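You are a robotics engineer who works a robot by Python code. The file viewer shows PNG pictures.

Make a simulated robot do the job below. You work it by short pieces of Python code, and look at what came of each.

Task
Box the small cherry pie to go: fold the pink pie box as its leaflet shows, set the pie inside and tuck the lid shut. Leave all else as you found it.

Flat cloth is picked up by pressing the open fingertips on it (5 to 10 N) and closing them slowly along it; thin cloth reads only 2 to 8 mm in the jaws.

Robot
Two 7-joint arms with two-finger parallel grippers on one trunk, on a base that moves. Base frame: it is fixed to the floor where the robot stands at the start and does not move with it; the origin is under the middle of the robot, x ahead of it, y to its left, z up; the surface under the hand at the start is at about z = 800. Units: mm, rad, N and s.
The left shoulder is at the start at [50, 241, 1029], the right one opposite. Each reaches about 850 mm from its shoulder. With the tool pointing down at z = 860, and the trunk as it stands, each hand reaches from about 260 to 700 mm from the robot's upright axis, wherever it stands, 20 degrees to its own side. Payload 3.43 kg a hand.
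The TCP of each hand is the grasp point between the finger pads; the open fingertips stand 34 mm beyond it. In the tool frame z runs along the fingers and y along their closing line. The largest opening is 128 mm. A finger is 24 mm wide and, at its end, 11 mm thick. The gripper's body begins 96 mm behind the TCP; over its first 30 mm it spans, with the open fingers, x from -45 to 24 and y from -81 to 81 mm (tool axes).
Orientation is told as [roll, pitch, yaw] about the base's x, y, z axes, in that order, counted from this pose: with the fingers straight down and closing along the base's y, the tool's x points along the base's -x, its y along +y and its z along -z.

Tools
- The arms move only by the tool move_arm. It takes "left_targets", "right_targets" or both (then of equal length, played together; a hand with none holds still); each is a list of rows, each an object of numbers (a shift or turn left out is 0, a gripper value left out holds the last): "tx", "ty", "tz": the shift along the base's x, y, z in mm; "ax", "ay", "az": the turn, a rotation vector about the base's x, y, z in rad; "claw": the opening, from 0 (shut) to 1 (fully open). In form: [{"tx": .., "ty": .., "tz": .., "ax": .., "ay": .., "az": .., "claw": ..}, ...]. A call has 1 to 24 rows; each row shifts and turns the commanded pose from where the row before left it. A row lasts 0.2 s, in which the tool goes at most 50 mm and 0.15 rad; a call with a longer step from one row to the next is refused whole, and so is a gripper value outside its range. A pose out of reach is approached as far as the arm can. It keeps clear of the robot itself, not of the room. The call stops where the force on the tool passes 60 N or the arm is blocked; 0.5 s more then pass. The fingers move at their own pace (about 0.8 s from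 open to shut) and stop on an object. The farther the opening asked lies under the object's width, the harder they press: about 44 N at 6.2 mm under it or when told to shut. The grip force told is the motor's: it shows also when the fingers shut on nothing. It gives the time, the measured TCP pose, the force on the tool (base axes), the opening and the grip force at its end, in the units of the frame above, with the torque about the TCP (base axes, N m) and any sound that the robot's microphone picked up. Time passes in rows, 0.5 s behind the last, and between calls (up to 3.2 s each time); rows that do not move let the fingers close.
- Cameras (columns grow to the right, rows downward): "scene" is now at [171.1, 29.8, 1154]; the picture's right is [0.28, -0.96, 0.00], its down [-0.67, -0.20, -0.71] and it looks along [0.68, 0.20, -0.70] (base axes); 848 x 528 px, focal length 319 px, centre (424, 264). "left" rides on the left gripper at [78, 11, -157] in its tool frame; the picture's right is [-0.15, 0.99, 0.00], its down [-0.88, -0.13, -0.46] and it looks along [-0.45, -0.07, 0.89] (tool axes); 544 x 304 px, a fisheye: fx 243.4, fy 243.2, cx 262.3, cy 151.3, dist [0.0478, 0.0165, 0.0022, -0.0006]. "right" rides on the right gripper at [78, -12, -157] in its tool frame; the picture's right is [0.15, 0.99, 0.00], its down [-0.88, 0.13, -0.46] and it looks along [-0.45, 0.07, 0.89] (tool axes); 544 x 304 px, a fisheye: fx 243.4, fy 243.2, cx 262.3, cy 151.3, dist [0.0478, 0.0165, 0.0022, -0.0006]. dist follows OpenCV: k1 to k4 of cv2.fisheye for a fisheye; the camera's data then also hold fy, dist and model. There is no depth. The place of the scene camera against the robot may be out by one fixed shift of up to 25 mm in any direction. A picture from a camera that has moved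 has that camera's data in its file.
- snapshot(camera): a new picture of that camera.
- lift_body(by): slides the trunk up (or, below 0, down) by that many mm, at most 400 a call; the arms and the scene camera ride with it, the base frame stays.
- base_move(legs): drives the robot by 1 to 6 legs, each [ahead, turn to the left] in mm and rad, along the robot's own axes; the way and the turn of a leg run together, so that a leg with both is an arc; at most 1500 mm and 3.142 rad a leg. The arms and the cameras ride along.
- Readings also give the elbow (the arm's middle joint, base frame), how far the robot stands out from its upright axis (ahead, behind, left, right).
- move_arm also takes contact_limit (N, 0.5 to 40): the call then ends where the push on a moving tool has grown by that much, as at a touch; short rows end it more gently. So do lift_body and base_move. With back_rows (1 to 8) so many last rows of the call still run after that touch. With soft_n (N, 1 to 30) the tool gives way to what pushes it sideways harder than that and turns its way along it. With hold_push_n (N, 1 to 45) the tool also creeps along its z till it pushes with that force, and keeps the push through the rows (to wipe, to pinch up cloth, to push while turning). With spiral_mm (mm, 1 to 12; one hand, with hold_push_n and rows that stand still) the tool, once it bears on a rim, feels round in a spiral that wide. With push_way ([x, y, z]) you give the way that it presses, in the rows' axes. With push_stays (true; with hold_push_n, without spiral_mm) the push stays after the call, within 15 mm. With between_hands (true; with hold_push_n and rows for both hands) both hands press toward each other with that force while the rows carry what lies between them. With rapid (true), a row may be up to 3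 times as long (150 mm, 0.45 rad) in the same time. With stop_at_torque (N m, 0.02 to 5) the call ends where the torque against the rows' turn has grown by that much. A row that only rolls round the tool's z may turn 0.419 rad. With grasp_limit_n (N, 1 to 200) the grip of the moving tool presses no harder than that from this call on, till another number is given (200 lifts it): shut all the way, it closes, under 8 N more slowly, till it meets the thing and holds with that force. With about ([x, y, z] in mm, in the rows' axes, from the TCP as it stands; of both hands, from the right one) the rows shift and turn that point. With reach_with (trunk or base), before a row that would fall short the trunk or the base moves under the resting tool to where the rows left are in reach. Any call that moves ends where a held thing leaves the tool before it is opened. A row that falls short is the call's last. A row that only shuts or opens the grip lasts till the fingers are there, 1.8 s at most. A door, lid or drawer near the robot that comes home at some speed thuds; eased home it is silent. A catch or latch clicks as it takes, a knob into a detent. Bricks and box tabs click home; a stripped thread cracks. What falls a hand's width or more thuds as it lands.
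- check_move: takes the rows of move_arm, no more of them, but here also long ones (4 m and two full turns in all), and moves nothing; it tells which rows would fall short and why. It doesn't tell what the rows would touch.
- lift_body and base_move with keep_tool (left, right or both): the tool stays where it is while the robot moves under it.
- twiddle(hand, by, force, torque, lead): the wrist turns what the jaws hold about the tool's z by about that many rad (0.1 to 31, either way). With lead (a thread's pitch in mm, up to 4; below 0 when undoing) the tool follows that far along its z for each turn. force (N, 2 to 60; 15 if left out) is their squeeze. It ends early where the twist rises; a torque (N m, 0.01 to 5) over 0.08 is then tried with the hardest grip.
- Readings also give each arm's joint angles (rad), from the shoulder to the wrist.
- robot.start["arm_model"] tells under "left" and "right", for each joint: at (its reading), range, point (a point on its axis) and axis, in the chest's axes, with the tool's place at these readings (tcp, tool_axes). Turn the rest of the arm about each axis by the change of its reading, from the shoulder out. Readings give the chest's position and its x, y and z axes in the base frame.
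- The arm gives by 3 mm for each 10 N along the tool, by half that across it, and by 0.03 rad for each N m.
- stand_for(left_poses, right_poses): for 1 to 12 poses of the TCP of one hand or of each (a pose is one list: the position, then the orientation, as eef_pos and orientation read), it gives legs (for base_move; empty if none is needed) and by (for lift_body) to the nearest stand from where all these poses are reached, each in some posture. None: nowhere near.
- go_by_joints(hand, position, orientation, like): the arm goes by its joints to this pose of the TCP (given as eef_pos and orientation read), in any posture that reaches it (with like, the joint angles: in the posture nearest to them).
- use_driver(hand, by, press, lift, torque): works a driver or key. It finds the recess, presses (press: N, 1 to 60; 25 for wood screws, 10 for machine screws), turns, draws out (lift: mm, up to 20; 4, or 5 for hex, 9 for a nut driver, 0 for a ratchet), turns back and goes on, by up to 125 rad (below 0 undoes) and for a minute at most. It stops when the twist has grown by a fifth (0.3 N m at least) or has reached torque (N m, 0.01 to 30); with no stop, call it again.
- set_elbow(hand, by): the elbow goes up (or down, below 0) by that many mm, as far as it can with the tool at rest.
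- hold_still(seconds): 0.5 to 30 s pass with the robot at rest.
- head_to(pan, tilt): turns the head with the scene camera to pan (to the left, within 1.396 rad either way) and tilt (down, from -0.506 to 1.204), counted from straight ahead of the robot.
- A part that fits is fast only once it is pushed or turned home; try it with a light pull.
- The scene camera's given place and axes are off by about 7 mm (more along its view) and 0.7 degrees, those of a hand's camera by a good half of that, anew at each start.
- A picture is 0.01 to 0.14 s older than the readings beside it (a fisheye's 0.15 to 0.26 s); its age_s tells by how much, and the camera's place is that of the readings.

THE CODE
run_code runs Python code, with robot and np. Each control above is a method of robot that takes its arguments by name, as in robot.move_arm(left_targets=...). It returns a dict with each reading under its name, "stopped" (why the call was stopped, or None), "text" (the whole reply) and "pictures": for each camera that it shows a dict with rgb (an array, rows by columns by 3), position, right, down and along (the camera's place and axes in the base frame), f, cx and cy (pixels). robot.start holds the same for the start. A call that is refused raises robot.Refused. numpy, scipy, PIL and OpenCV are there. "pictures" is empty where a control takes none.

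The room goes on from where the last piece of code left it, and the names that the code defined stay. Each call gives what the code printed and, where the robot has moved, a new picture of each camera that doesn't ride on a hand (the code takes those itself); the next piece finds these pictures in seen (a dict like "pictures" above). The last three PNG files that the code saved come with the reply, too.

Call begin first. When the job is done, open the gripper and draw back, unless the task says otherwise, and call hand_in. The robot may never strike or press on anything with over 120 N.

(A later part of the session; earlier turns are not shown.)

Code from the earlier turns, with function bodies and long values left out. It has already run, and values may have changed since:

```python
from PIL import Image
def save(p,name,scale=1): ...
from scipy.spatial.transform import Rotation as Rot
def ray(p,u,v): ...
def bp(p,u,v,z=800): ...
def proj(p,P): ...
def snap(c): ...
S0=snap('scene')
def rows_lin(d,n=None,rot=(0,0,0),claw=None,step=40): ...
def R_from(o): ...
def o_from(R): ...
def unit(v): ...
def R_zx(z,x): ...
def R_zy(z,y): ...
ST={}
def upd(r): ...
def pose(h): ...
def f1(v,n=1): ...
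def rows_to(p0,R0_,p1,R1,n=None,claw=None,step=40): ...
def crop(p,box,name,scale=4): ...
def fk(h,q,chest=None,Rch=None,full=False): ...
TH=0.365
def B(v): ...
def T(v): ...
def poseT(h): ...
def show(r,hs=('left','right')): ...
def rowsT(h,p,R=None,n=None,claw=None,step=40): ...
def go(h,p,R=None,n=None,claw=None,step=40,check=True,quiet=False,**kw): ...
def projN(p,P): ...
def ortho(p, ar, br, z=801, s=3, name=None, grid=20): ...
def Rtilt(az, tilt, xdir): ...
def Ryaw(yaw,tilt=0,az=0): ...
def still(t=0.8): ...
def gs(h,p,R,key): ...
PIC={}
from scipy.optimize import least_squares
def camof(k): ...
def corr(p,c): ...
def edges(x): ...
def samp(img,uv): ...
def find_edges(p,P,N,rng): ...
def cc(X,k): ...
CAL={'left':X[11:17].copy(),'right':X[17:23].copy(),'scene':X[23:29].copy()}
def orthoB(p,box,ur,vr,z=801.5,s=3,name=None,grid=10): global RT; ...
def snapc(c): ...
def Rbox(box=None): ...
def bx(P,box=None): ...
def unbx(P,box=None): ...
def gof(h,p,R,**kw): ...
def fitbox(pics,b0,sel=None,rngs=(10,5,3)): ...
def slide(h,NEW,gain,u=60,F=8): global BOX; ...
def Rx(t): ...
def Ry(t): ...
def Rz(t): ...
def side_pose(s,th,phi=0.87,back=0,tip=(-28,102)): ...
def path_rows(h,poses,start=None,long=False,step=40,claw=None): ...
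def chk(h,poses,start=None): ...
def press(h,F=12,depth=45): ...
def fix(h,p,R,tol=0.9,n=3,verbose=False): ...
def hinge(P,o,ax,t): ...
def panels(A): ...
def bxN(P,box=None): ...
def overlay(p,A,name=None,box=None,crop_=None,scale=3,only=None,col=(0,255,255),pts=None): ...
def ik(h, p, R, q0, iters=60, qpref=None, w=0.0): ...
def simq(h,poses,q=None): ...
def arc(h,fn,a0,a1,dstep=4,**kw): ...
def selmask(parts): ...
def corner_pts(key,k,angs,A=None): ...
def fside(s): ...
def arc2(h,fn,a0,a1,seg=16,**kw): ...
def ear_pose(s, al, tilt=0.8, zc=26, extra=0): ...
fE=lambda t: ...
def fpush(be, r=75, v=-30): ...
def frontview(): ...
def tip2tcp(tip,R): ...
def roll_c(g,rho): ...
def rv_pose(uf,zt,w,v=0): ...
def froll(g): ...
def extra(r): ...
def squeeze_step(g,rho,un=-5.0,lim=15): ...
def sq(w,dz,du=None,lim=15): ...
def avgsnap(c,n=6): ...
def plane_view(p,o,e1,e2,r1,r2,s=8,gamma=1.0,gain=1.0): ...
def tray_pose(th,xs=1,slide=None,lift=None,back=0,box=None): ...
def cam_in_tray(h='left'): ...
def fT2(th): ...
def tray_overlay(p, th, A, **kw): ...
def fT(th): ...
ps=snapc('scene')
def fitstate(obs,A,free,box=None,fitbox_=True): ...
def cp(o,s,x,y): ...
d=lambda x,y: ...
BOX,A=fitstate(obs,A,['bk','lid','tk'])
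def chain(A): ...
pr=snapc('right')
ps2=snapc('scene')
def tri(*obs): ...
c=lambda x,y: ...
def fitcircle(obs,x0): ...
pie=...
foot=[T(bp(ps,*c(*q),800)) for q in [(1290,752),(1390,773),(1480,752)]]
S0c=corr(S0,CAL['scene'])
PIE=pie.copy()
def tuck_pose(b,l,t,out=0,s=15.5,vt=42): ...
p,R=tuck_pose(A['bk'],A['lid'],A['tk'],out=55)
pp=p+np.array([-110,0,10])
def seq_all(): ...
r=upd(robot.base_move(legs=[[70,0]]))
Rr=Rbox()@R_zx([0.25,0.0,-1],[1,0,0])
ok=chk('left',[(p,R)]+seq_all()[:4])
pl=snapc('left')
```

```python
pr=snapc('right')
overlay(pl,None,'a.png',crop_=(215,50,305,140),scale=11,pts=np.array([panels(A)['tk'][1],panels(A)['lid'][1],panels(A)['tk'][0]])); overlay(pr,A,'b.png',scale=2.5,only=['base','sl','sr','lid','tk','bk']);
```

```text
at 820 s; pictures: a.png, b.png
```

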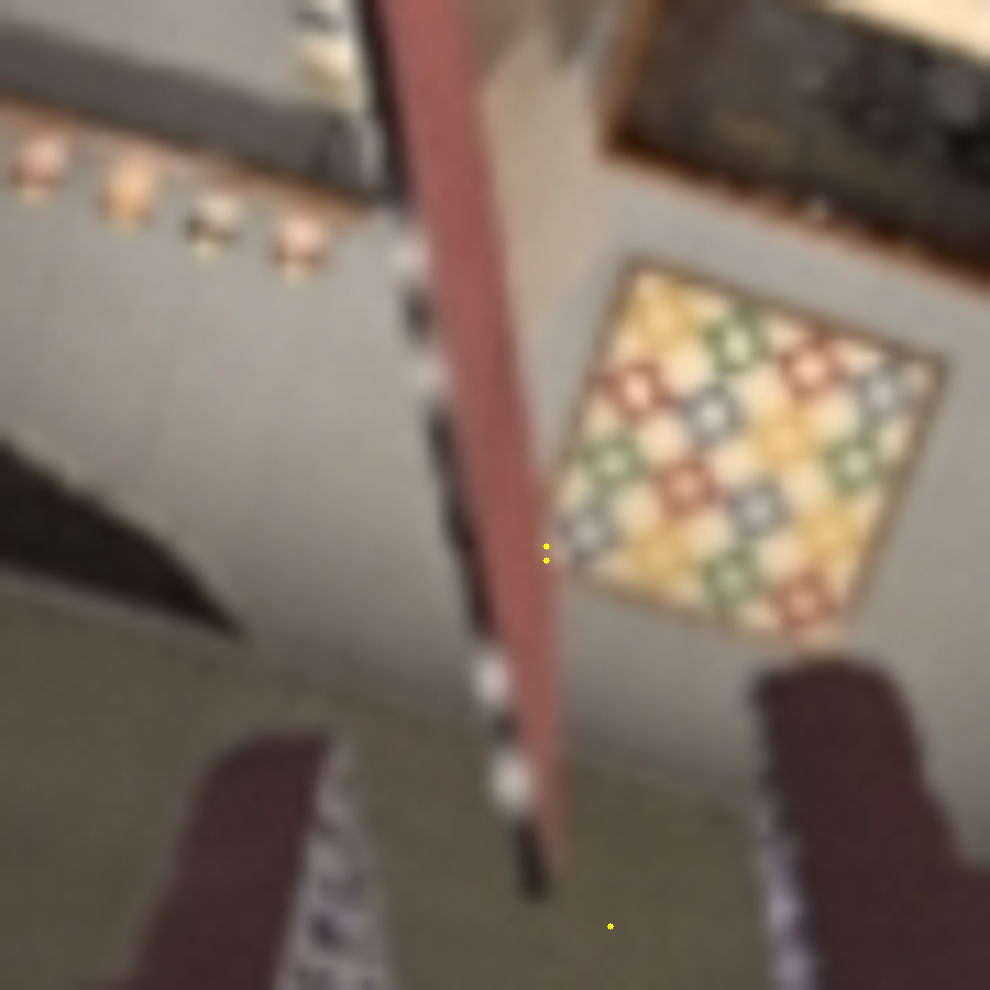

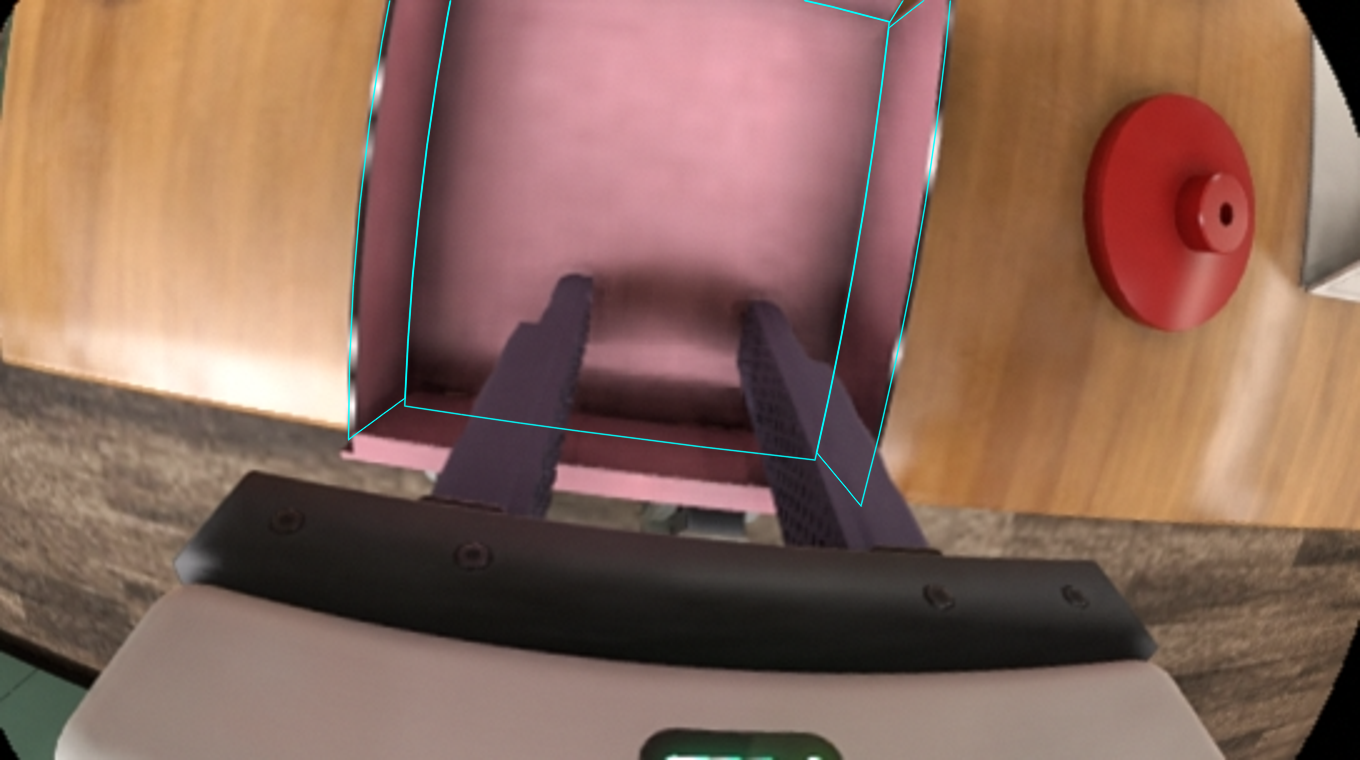

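```python
c=lambda x,y: cp((215,50),11,x,y)
_,A2=fitstate([(pl,'tk',1,c(535,900)),(pl,'lid',1,c(462,545))],dict(A,lid=-4),['bk','tk'],fitbox_=False)
A=A2
p,R=tuck_pose(A['bk'],A['lid'],A['tk'],out=55,s=15); go('left',p,R,quiet=True)
p,R=tuck_pose(A['bk'],A['lid'],A['tk'],s=15); r=go('left',p,R,n=6,contact_limit=3,quiet=True); print(r['stopped']); still(0.5); print(fix('left',p,R))
still(); pl=snapc('left'); overlay(pl,None,'a.png',crop_=(205,50,325,170),scale=8,pts=np.array([panels(A)['tk'][1],panels(A)['lid'][1],panels(A)['tk'][0]]));
```

```text
box [399.678, -70.761, 0.013] {'bk': 65.9, 'tk': 1.5} res [3.6, 2.7]
None
[0.3 0.3 0.5]
at 825 s; pictures: scene, a.png
```

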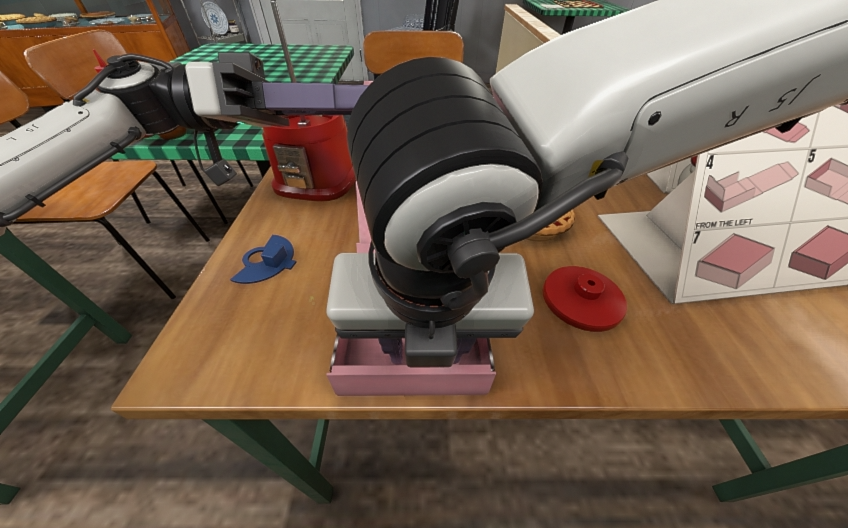

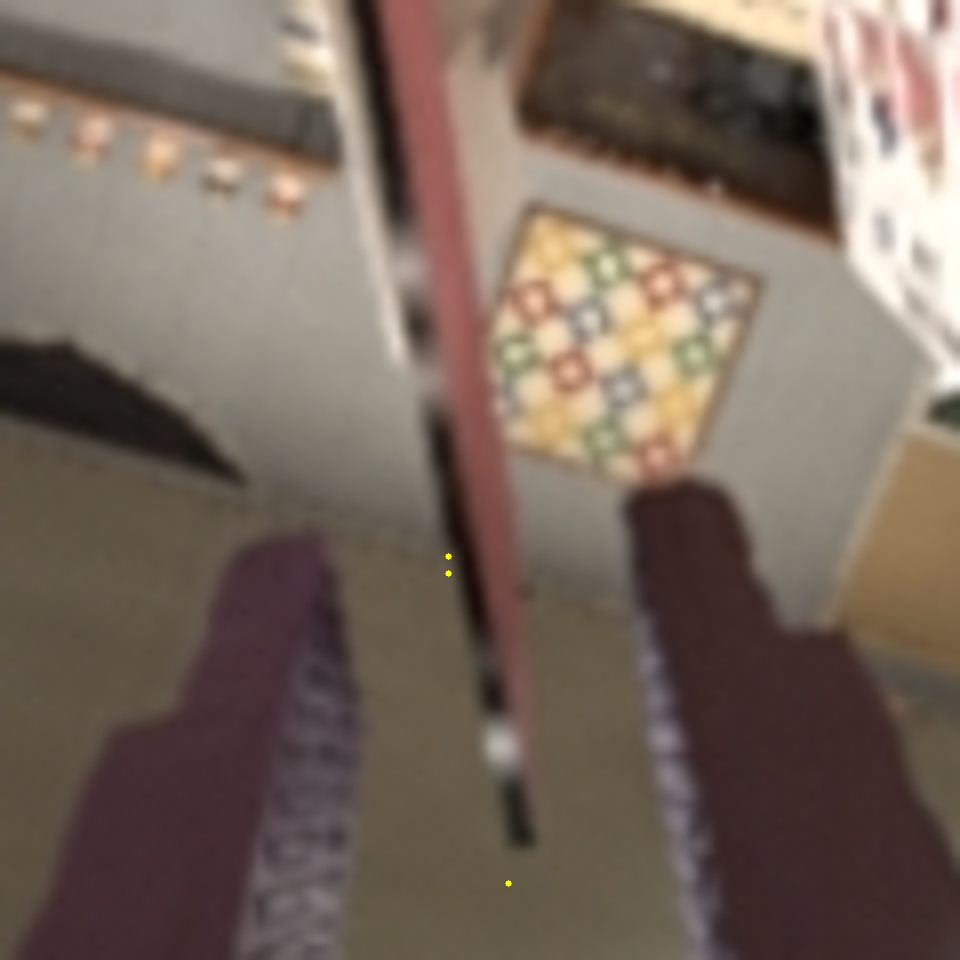

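```python
def toolpts(h,pts):
    pt,Rt=pose(h); return np.array([unbx(T(pt+Rt@np.array(q,float))) for q in pts])
w=ST['left_gripper_width']/2
fp=toolpts('left',[(12,w,34),(12,-w,34),(-12,w,34),(-12,-w,34),(12,w+11,34),(12,-w-11,34),(12,w+15,0),(12,-w-15,0),(12,0,34),(-12,0,34)])
overlay(pl,None,'a.png',crop_=(205,80,325,200),scale=8,pts=fp);
```

```text
at 825 s; pictures: a.png
```

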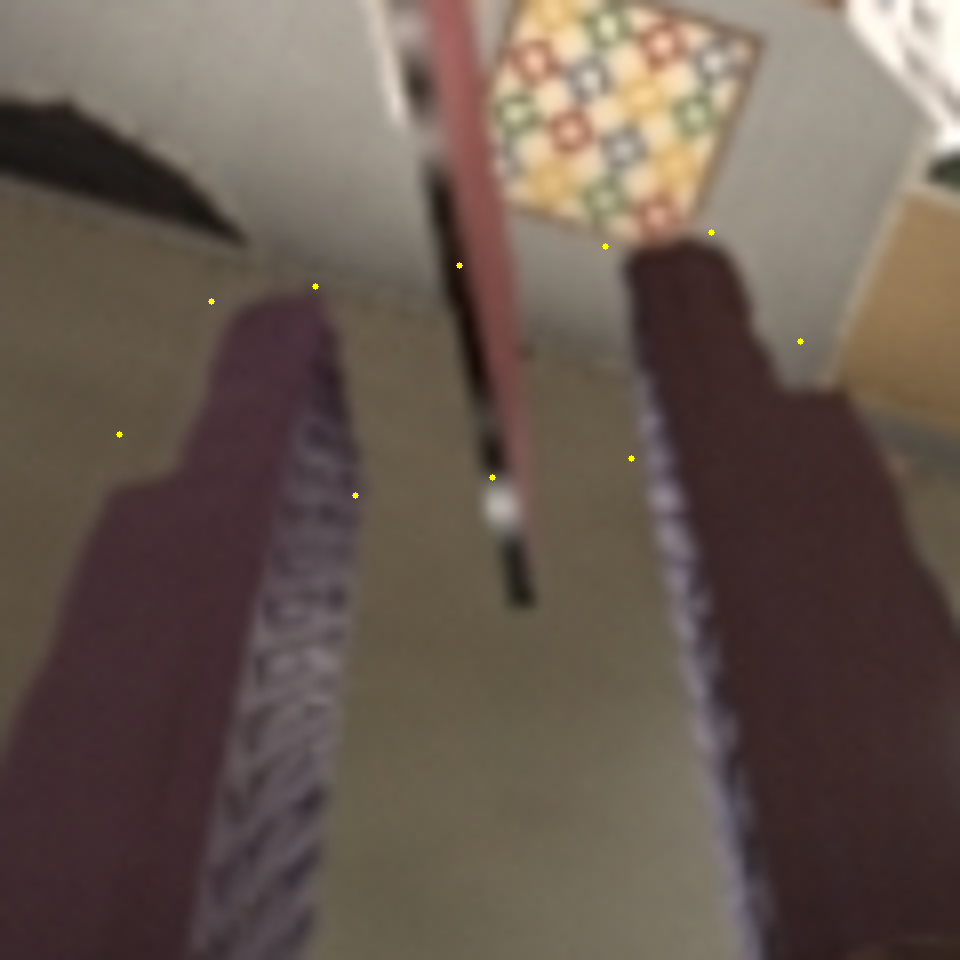

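```python
LL=152.5
def chain(A):
    b,l,t=np.radians([A['bk'],A['lid'],A['tk']])
    H=np.array([160+49.5*np.cos(b),1+49.5*np.sin(b)]); C=H+LL*np.array([np.cos(b+l),np.sin(b+l)]); return C,b+l+t
SG=16.0
p,R=tuck_pose(A['bk']+0.0,A['lid']-0.5,A['tk'],s=SG); print(fix('left',p,R))
r=upd(robot.move_arm(left_targets=[dict(claw=c/128) for c in (22,14,8)]+[{}]*2))
r=upd(robot.move_arm(left_targets=[dict(claw=0)]+[{}]*3,grasp_limit_n=25)); show(r)
def move_chain(a0,a1,n,verbose=True,**kw):
    ps_=[tuck_pose(*(np.array(a0)+(np.array(a1)-np.array(a0))*i/n),s=SG) for i in range(n+1)]
    rs=path_rows('left',ps_[1:],start=ps_[0])
    c=robot.check_move(left_targets=rs)['text']
    if 'every row' not in c: raise RuntimeError(c)
    r=upd(robot.move_arm(left_targets=rs+[{},{}],**kw))
    p0,Rc=poseT('left'); e=Rbox().T@(p0-ps_[-1][0])
    print(a1,'err',f1(e),f1(Rot.from_matrix(Rc@ps_[-1][1].T).as_rotvec(),3),'F',f1(T(r['left_ft_force'])),'Tq',f1(T(r['left_ft_torque']),2),'oF',f1(T(r['right_ft_force'])),'w',r['left_gripper_width'],extra(r))
    if r['stopped'] or np.linalg.norm(e)>7 or np.linalg.norm(r['left_ft_force'])>10: raise RuntimeError('off')
a0=(A['bk'],A['lid']-0.5,A['tk'])
move_chain(a0,(66,8,10),6); move_chain((66,8,10),(74,20,30),10)
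still(); pl=snapc('left'); overlay(pl,dict(A,bk=74,lid=20,tk=30),'a.png',scale=2.5,only=['lid','tk','bk']);
```

```text
[-0.5  1.9 -0. ]
t=830.7 stopped=None chest z 1026.8
 left T-pos [659.9, 8.1, 993.6] z[0.01, -1.0, 0.0] y[0.89, 0.01, -0.45] F [-0.2, 0.5, 0.9] Tq [0.06, 0.01, 0.06] w 2.2 g 23.9
    q [1.216, 0.667, -1.045, 1.218, -0.447, 1.122, 2.231] elbow [382.0, 358.0, 946.0]
 right T-pos [434.0, -84.9, 837.3] z[0.25, 0.0, -0.97] y[0.01, -1.0, 0.0] F [-0.9, -1.4, 11.9] Tq [-0.07, 0.02, 0.03] w 50.8 g 0.7
    q [1.991, 0.274, -1.78, 2.154, -1.524, 1.344, 1.848] elbow [422.0, -373.0, 1144.0]
(66, 8, 10) err [-1.1, 0.6, -0.2] [-0.004, -0.004, 0.0] F [1.5, -0.9, 4.0] Tq [0.04, 0.1, 0.0] oF [-0.3, -0.5, 11.1] w 2.2 []
(74, 20, 30) err [-0.4, 0.0, 0.5] [-0.005, -0.001, -0.001] F [-0.6, 1.8, 5.1] Tq [-0.01, 0.06, 0.04] oF [-0.0, -0.4, 11.2] w 2.2 []
at 836 s; pictures: scene, a.png
```

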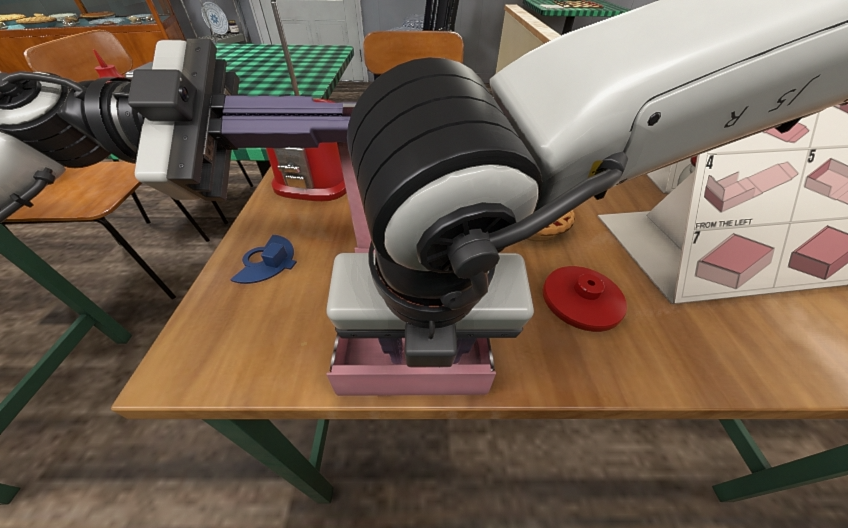

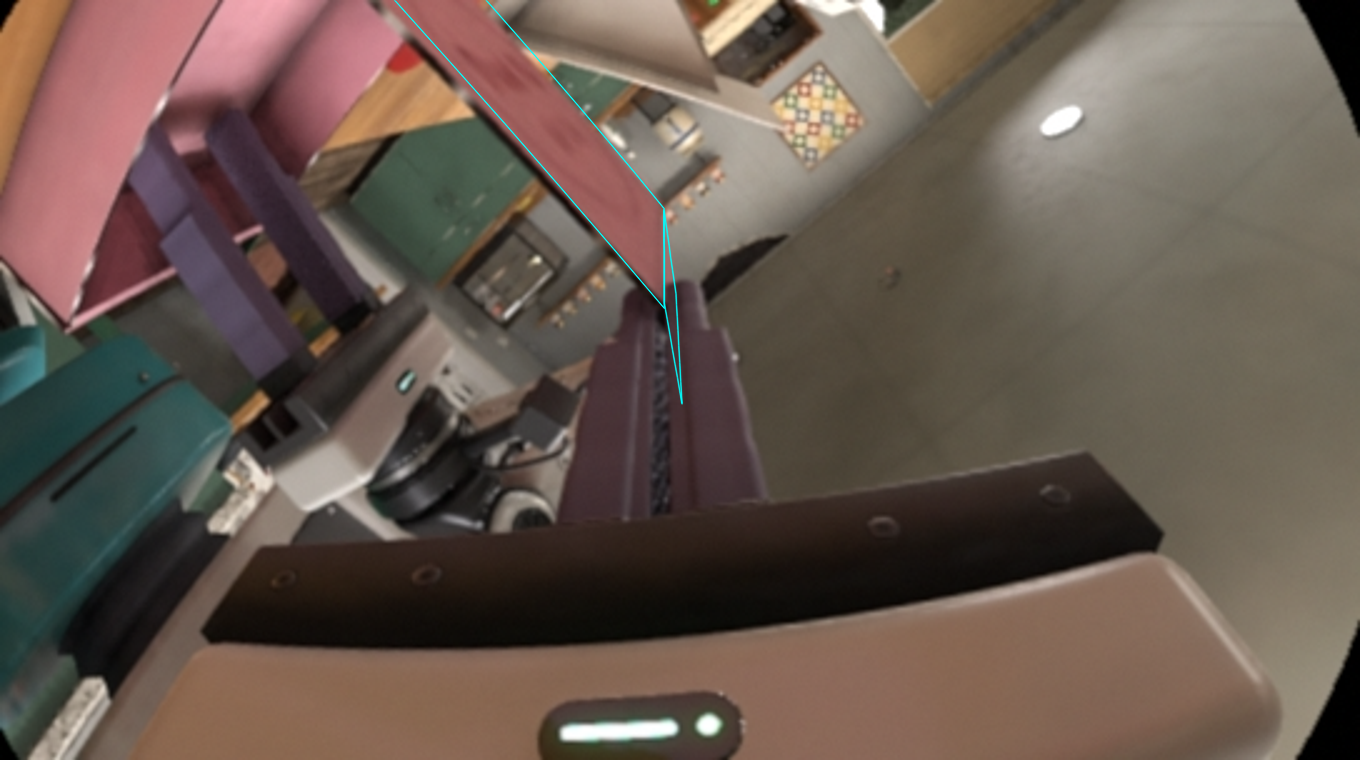

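```python
move_chain((74,20,30),(76,14,55),8); move_chain((76,14,55),(76,14,80),8)
still(); pl=snapc('left'); i1=overlay(pl,dict(A,bk=76,lid=14,tk=80),scale=2.5,only=['lid','tk','bk'])
move_chain((76,14,80),(76,14,98),6)
still(); pl=snapc('left'); i2=overlay(pl,dict(A,bk=76,lid=14,tk=98),scale=2.5,only=['lid','tk','bk'])
Image.fromarray(np.vstack([i1[:500],i2[:500]])).save('a.png')
```

```text
(76, 14, 55) err [-0.5, 0.1, 0.1] [-0.004, -0.002, -0.003] F [0.1, 1.8, 2.3] Tq [0.05, 0.11, -0.01] oF [-0.2, -0.8, 11.2] w 2.2 []
(76, 14, 80) err [-1.5, -0.4, 0.1] [-0.002, -0.003, -0.004] F [1.8, -0.5, 3.7] Tq [-0.03, -0.05, -0.02] oF [-0.4, -1.3, 11.5] w 2.2 []
(76, 14, 98) err [-0.5, -0.0, -0.1] [-0.0, 0.001, -0.005] F [0.7, 2.7, 3.0] Tq [-0.06, 0.01, -0.07] oF [-0.6, -2.7, 11.2] w 2.2 []
at 843 s; pictures: scene, a.png
```

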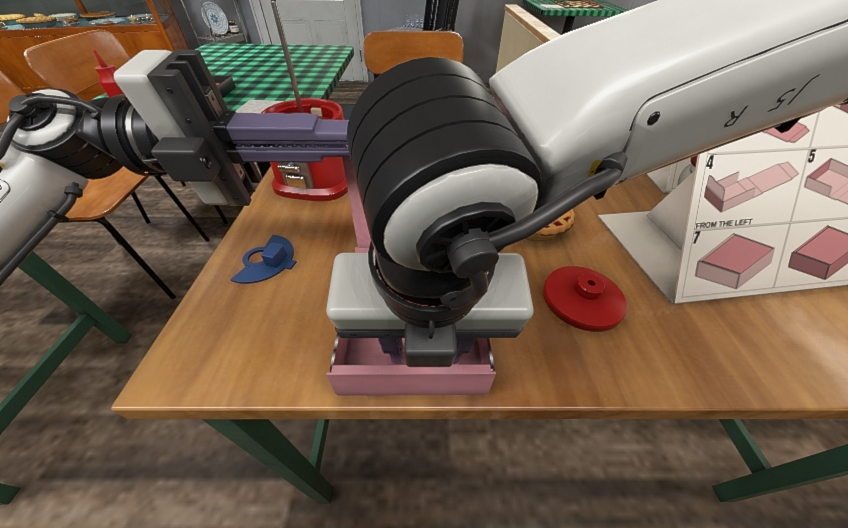

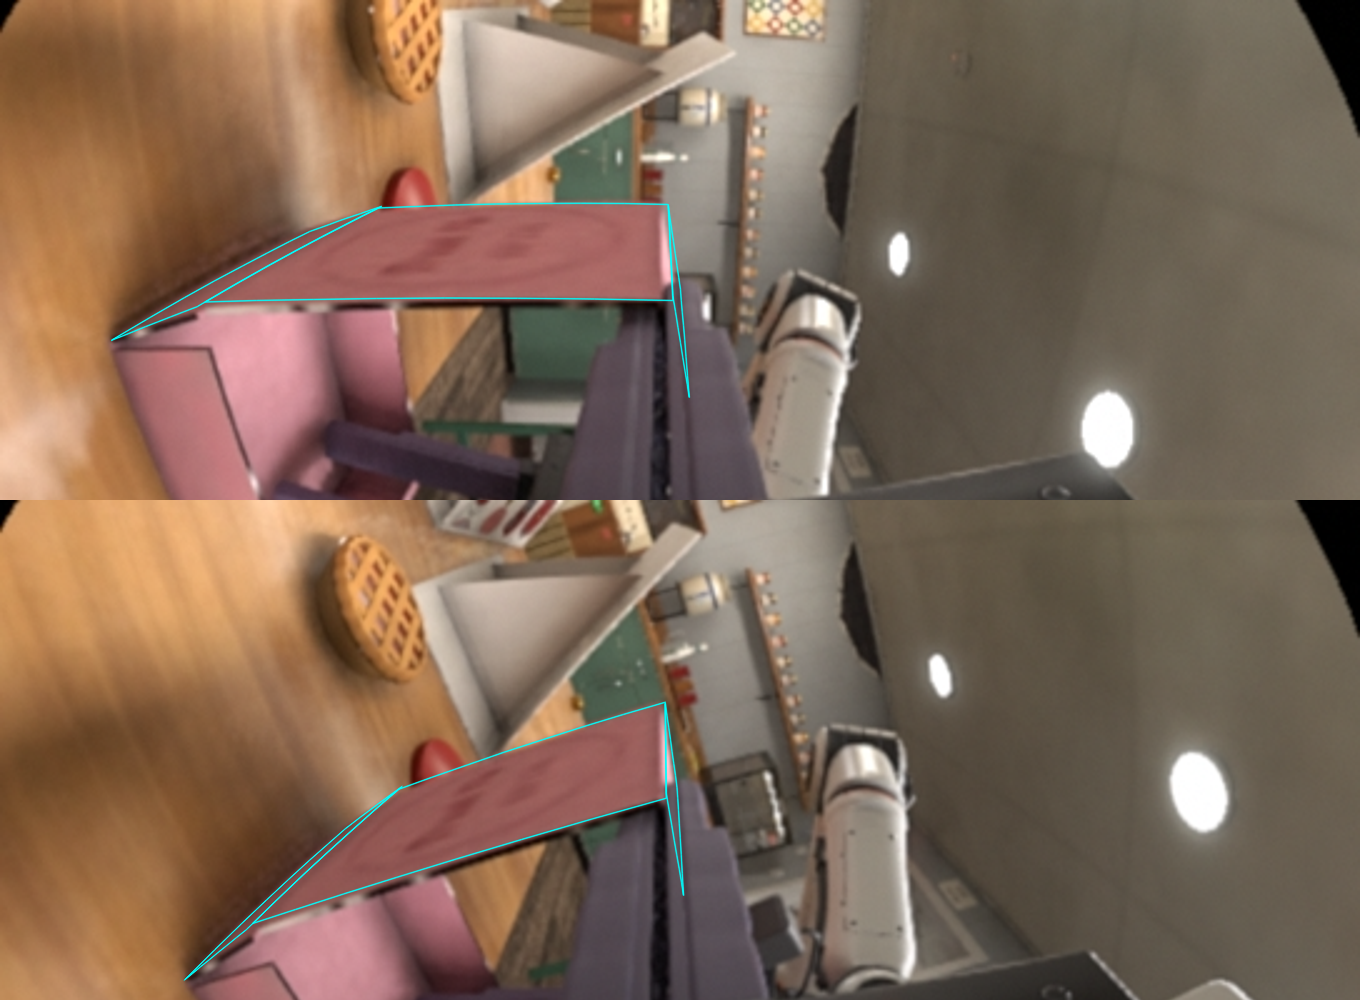

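```python
move_chain((76,14,98),(65,6,72),10)
upd(robot.move_arm(right_targets=rows_lin([0,0,12],n=2)+[{},{}])); still(0.5); print(T(ST['left_ft_force']))
upd(robot.move_arm(right_targets=rows_lin(B([0,-10,85]),n=4)))
o=T(ps2['position']); dr=T(ray(ps2,680,21)); nrm=np.array([0.12,-0.99,0]); BLc=np.array([520.6,-410.5,800]); TLc=o+dr*((BLc-o)@nrm)/(dr@nrm); print('leaflet TL',TLc)
RP=Ryaw(-np.pi/4)
pa=np.array([PIE[0],PIE[1],925]); pg=np.array([PIE[0],PIE[1],841])
ok=chk('right',[(np.array([520,-220,940.]),RP),(pa,RP),(pg,RP),(pa,RP),(bx([86,0,125]),RP),(bx([86,0,43]),RP)])
simq('right',[(np.array([520,-220,940.]),RP),(pa,RP),(pg,RP)])
if ok:
    go('right',[520,-220,940],RP,claw=1,quiet=True); gof('right',pa,RP); still(); show(ST)
    pr=snapc('right'); th_=np.linspace(0,2*np.pi,24)
    overlay(pr,None,'a.png',scale=2.5,pts=np.array([unbx([PIE[0]+PIE[3]*np.cos(t),PIE[1]+PIE[3]*np.sin(t),PIE[2]]) for t in th_]))
```

```text
(65, 6, 72) err [0.7, 0.0, -1.1] [-0.002, -0.007, -0.007] F [1.4, 0.9, 2.4] Tq [-0.02, -0.05, -0.01] oF [-0.0, -0.9, 12.1] w 2.2 []
[0.8 0.6 2.6]
leaflet TL [ 674.2 -391.9 1060.7]
every row is in reach
0 [2.08, 0.65, -1.75, 1.78, -1.15, 1.63, 1.89] 0.0
1 [1.92, 0.39, -1.8, 0.97, -1.26, 1.68, 1.35] 0.0
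2 [1.8, 0.44, -1.84, 1.07, -1.31, 1.52, 1.39] 0.0
right err [-0.0, 0.2, -1.1]
t=854.4 stopped=None chest z 1027.1
 left T-pos [616.4, 7.6, 997.7] z[0.01, -1.0, 0.0] y[0.6, 0.01, 0.8] F [0.5, 0.0, -1.0] Tq [-0.0, -0.01, 0.02] w 2.2 g 23.5
    q [1.002, 0.693, -0.754, 1.461, -0.681, 1.096, 1.021] elbow [356.0, 362.0, 908.0]
 right T-pos [683.0, -263.3, 924.0] z[-0.0, 0.0, -1.0] y[-0.71, -0.71, -0.0] F [-0.0, -0.3, 0.7] Tq [0.0, 0.01, -0.01] w 127.8 g 0.1
    q [1.906, 0.389, -1.78, 0.962, -1.269, 1.682, 1.342] elbow [420.0, -404.0, 1120.0]
at 854 s; pictures: scene, a.png
```

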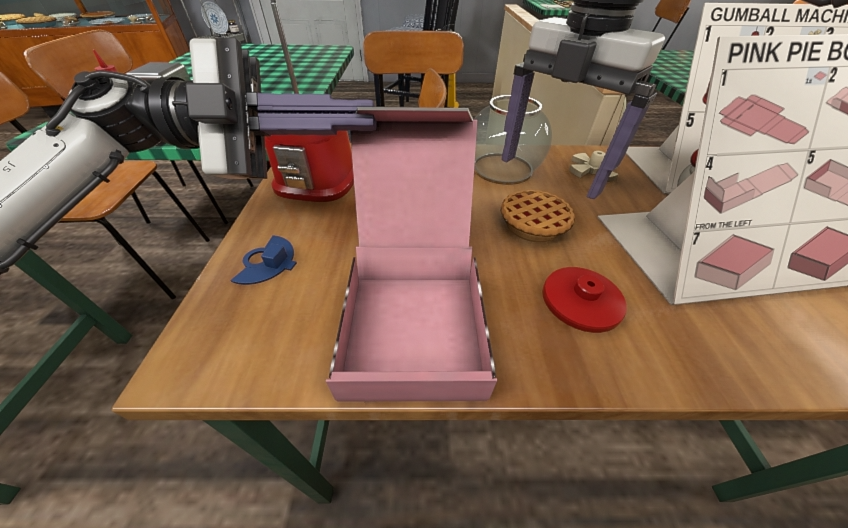

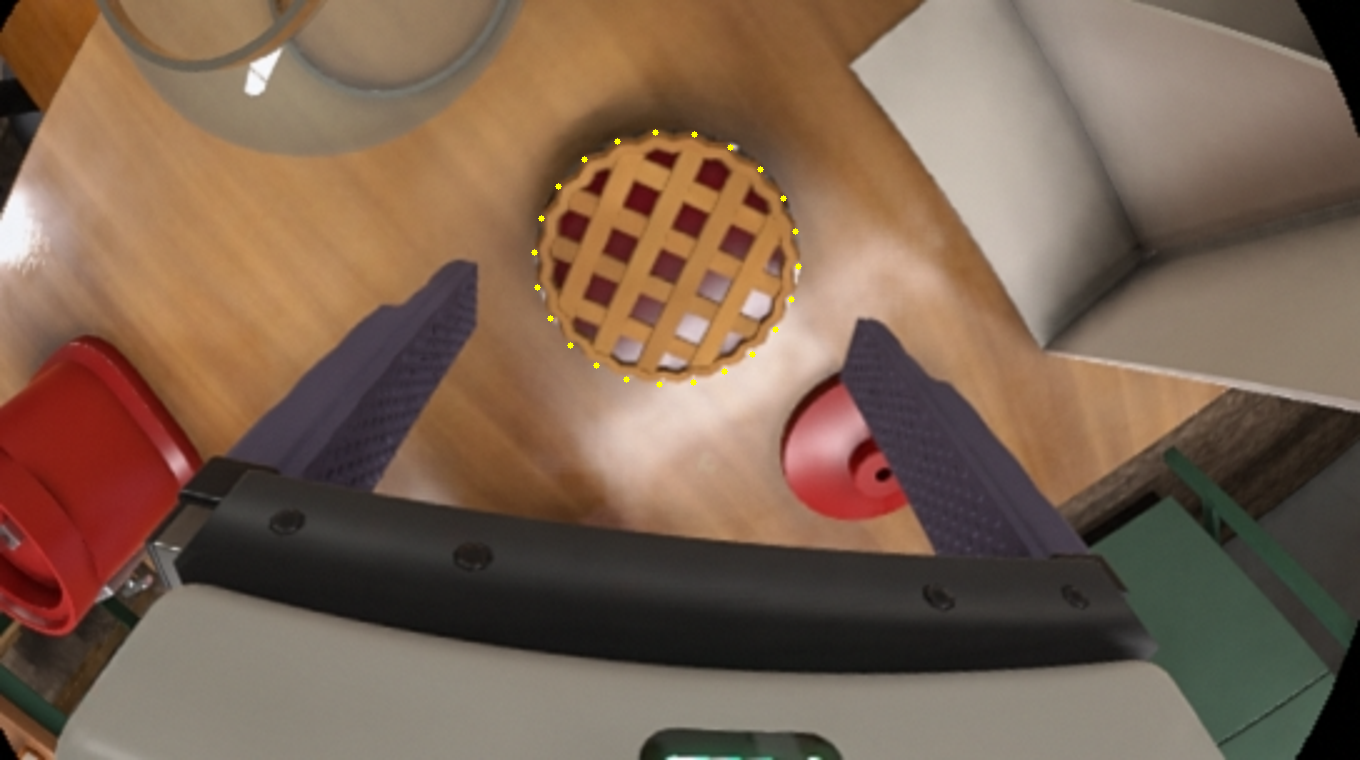

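```python
go('right',[PIE[0],PIE[1],875],RP,quiet=True); print(fix('right',[PIE[0],PIE[1],875],RP))
r=go('right',[PIE[0],PIE[1],842],RP,n=8,contact_limit=2.5,quiet=True); print(r['stopped']); still(0.5); print(fix('right',[PIE[0],PIE[1],842],RP))
still(0.5); i1=overlay(snapc('right'),None,scale=2)
r=upd(robot.move_arm(right_targets=[dict(claw=120/128),{},{}],grasp_limit_n=6)); print(r['right_gripper_width'],r['right_grasp_force'])
r=upd(robot.move_arm(right_targets=[dict(claw=0.7)]+[{}]*5,grasp_limit_n=7)); print(r['right_gripper_width'],r['right_grasp_force'])
r=upd(robot.move_arm(right_targets=[{}]*4,grasp_limit_n=10)); show(r,['right'])
i2=overlay(snapc('right'),None,scale=2); Image.fromarray(np.vstack([i1[:450],i2[:450]])).save('a.png')
```

```text
[0.5 0.5 0.1]
stopped in row 4 (right hand): the force on the tool changed by as much as was asked; the commanded pose now lies on the row's line, as far along as the tool got
big error [ -0.8  -0.6 -24.2]
[ 0.8  0.6 24.2]
119.8 0.0
88.4 0.2
t=862.7 stopped=None chest z 1027.1
 right T-pos [683.8, -262.9, 866.3] z[-0.0, -0.0, -1.0] y[-0.71, -0.7, 0.0] F [-0.1, 0.3, -0.1] Tq [0.0, 0.0, -0.02] w 88.4 g 0.1
    q [1.82, 0.419, -1.805, 1.035, -1.312, 1.58, 1.386] elbow [424.0, -414.0, 1097.0]
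at 863 s; pictures: scene, a.png
```

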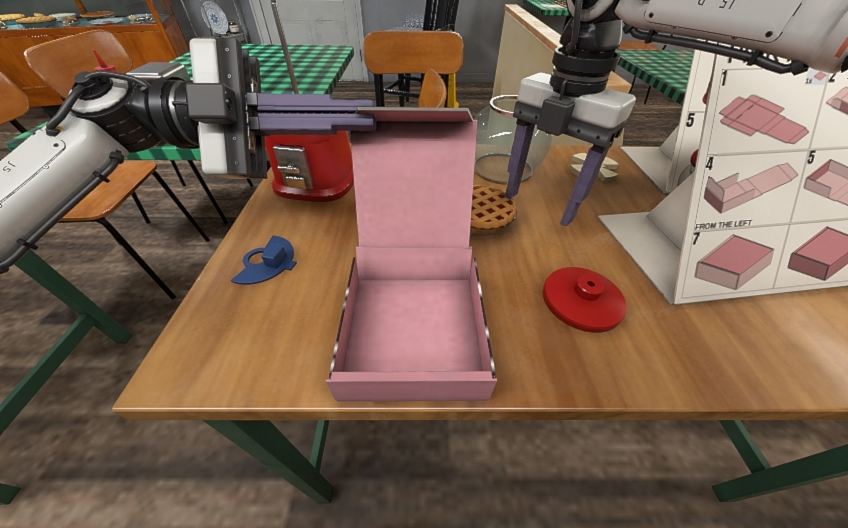

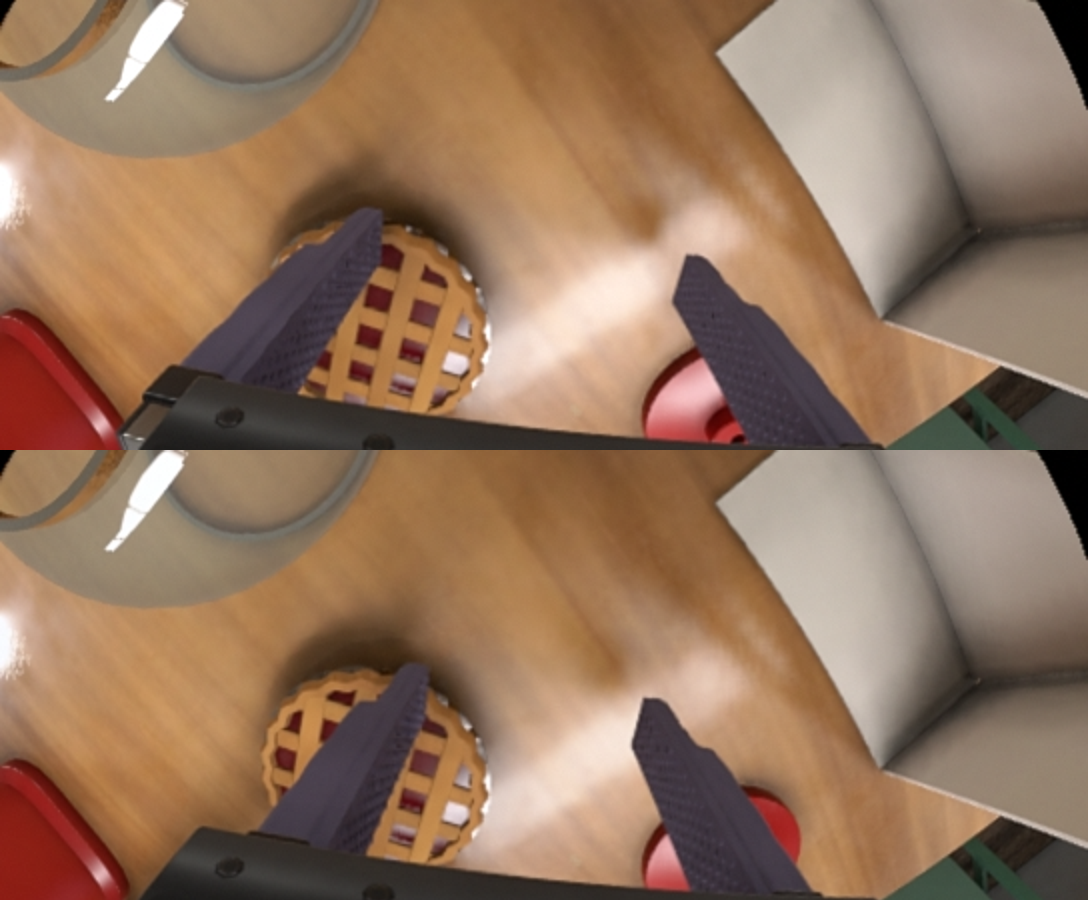

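```python
r=upd(robot.move_arm(right_targets=rows_lin([0,0,65],n=4)+[dict(claw=1.0),{},{}])); print(extra(r)); still(1)
pr=snapc('right'); ps=snapc('scene'); save(pr,'a.png',2.5); crop(ps,(420,130,660,340),'b.png',5)
ortho(pr,(590,810),(-340,-90),z=827.4,s=4,name='c.png');
```

```text
[]
at 866 s; pictures: scene, a.png, b.png, c.png
```

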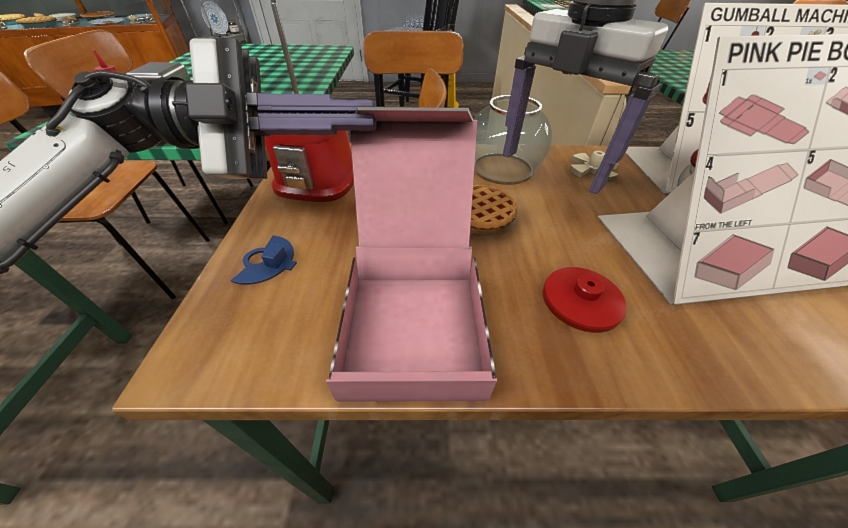

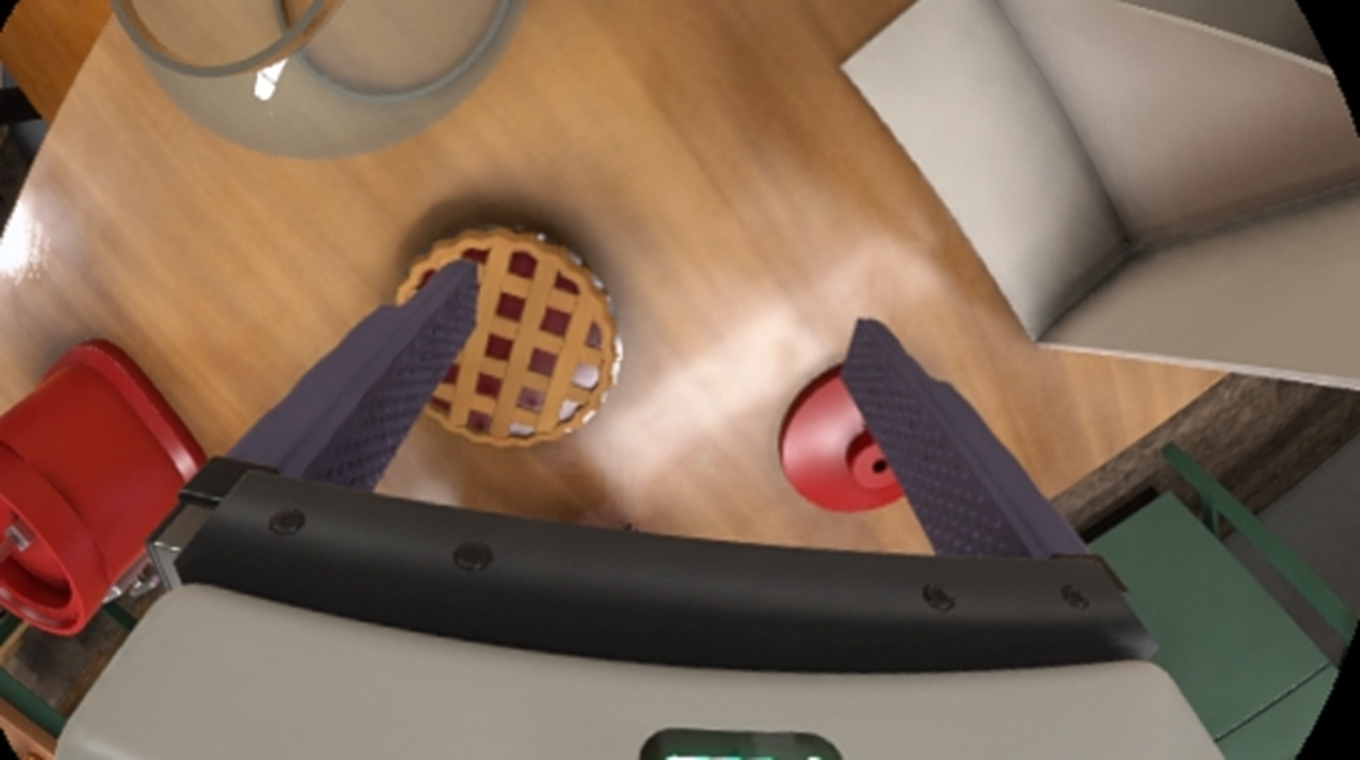

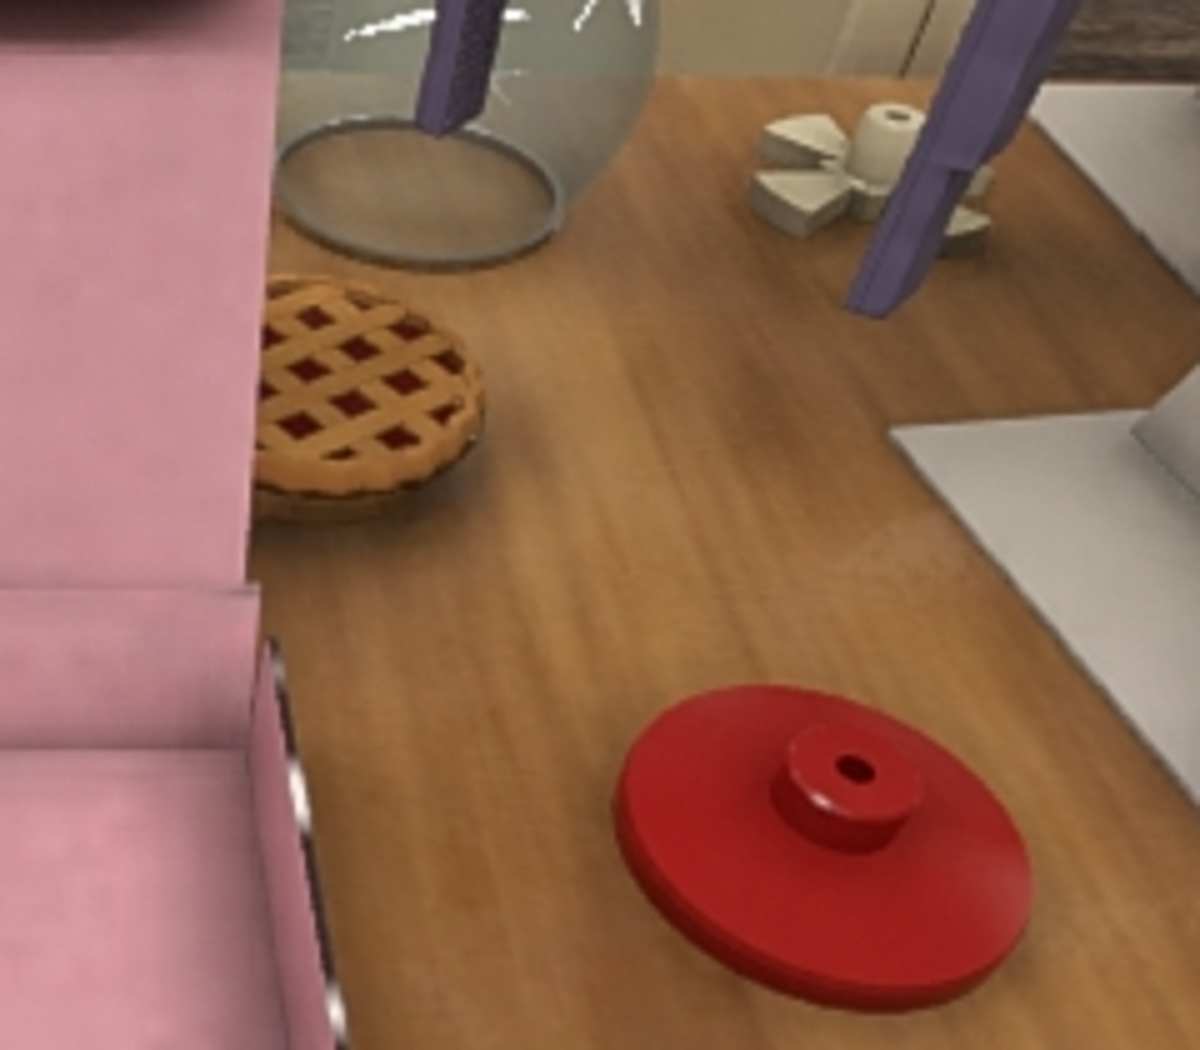

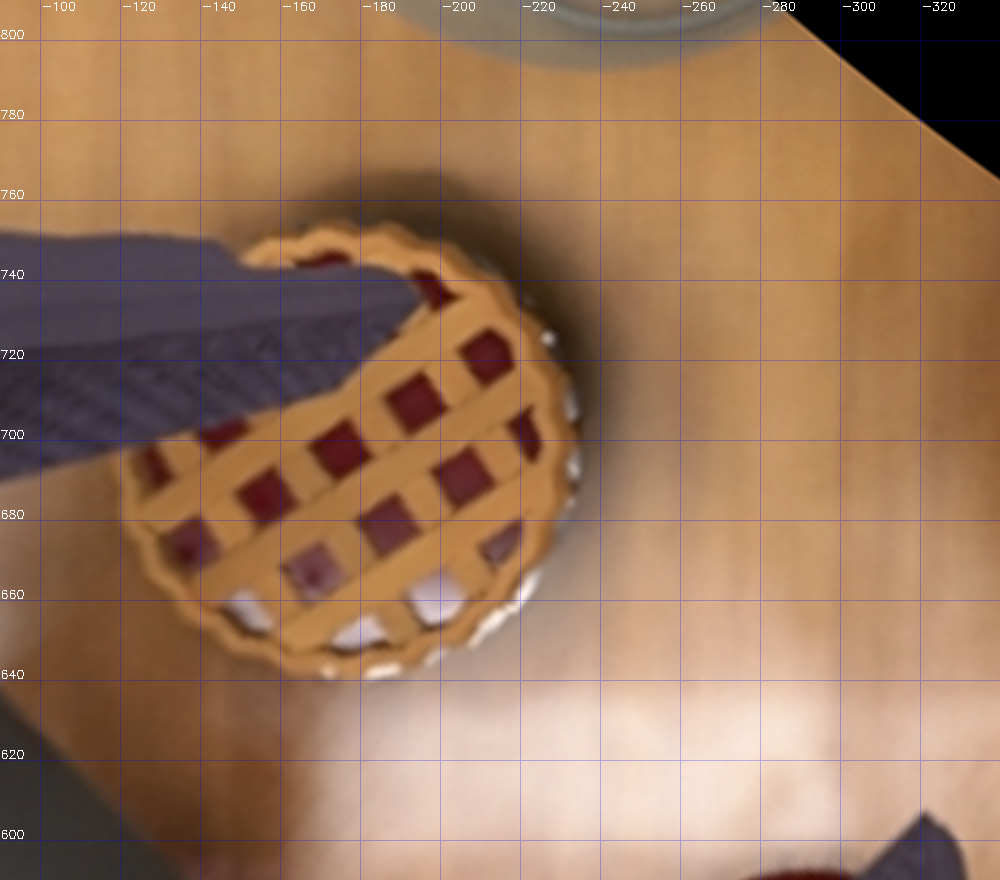

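```python
PIE=np.array([697.5,-177,827.4,57.4]); RP2=Ryaw(-0.15)
def pieview(name=None):
    pr=snapc('right'); th_=np.linspace(0,2*np.pi,24)
    return overlay(pr,None,name,scale=2.5,crop_=(100,0,440,230),pts=np.array([unbx([PIE[0]+PIE[3]*np.cos(t),PIE[1]+PIE[3]*np.sin(t),PIE[2]]) for t in th_]))
ok=chk('right',[(np.array([PIE[0],PIE[1],925]),RP2),(np.array([PIE[0],PIE[1],841]),RP2)])
if ok:
    gof('right',[PIE[0],PIE[1],925],RP2,step=20); still(); i1=pieview()
    gof('right',[PIE[0],PIE[1],880],RP2,step=15); still(1.5); i2=pieview()
    Image.fromarray(np.hstack([i1,i2])).save('a.png'); show(ST)
```

```text
every row is in reach
right err [0.8, -1.0, -0.8]
right err [-0.1, 1.0, -1.1]
t=874.9 stopped=None chest z 1027.1
 left T-pos [616.4, 7.6, 997.7] z[0.01, -1.0, 0.0] y[0.6, 0.0, 0.8] F [1.0, -0.2, -0.8] Tq [0.01, 0.03, -0.04] w 2.2 g 23.9
    q [1.002, 0.693, -0.754, 1.461, -0.681, 1.096, 1.021] elbow [353.0, 362.0, 907.0]
 right T-pos [697.3, -175.8, 878.8] z[-0.0, -0.0, -1.0] y[-0.15, -0.99, 0.0] F [0.5, 0.2, -0.3] Tq [0.01, -0.06, -0.01] w 127.6 g 0.1
    q [1.791, 0.159, -1.733, 0.794, -1.33, 1.637, 0.777] elbow [442.0, -338.0, 1093.0]
at 875 s; pictures: scene, a.png
```

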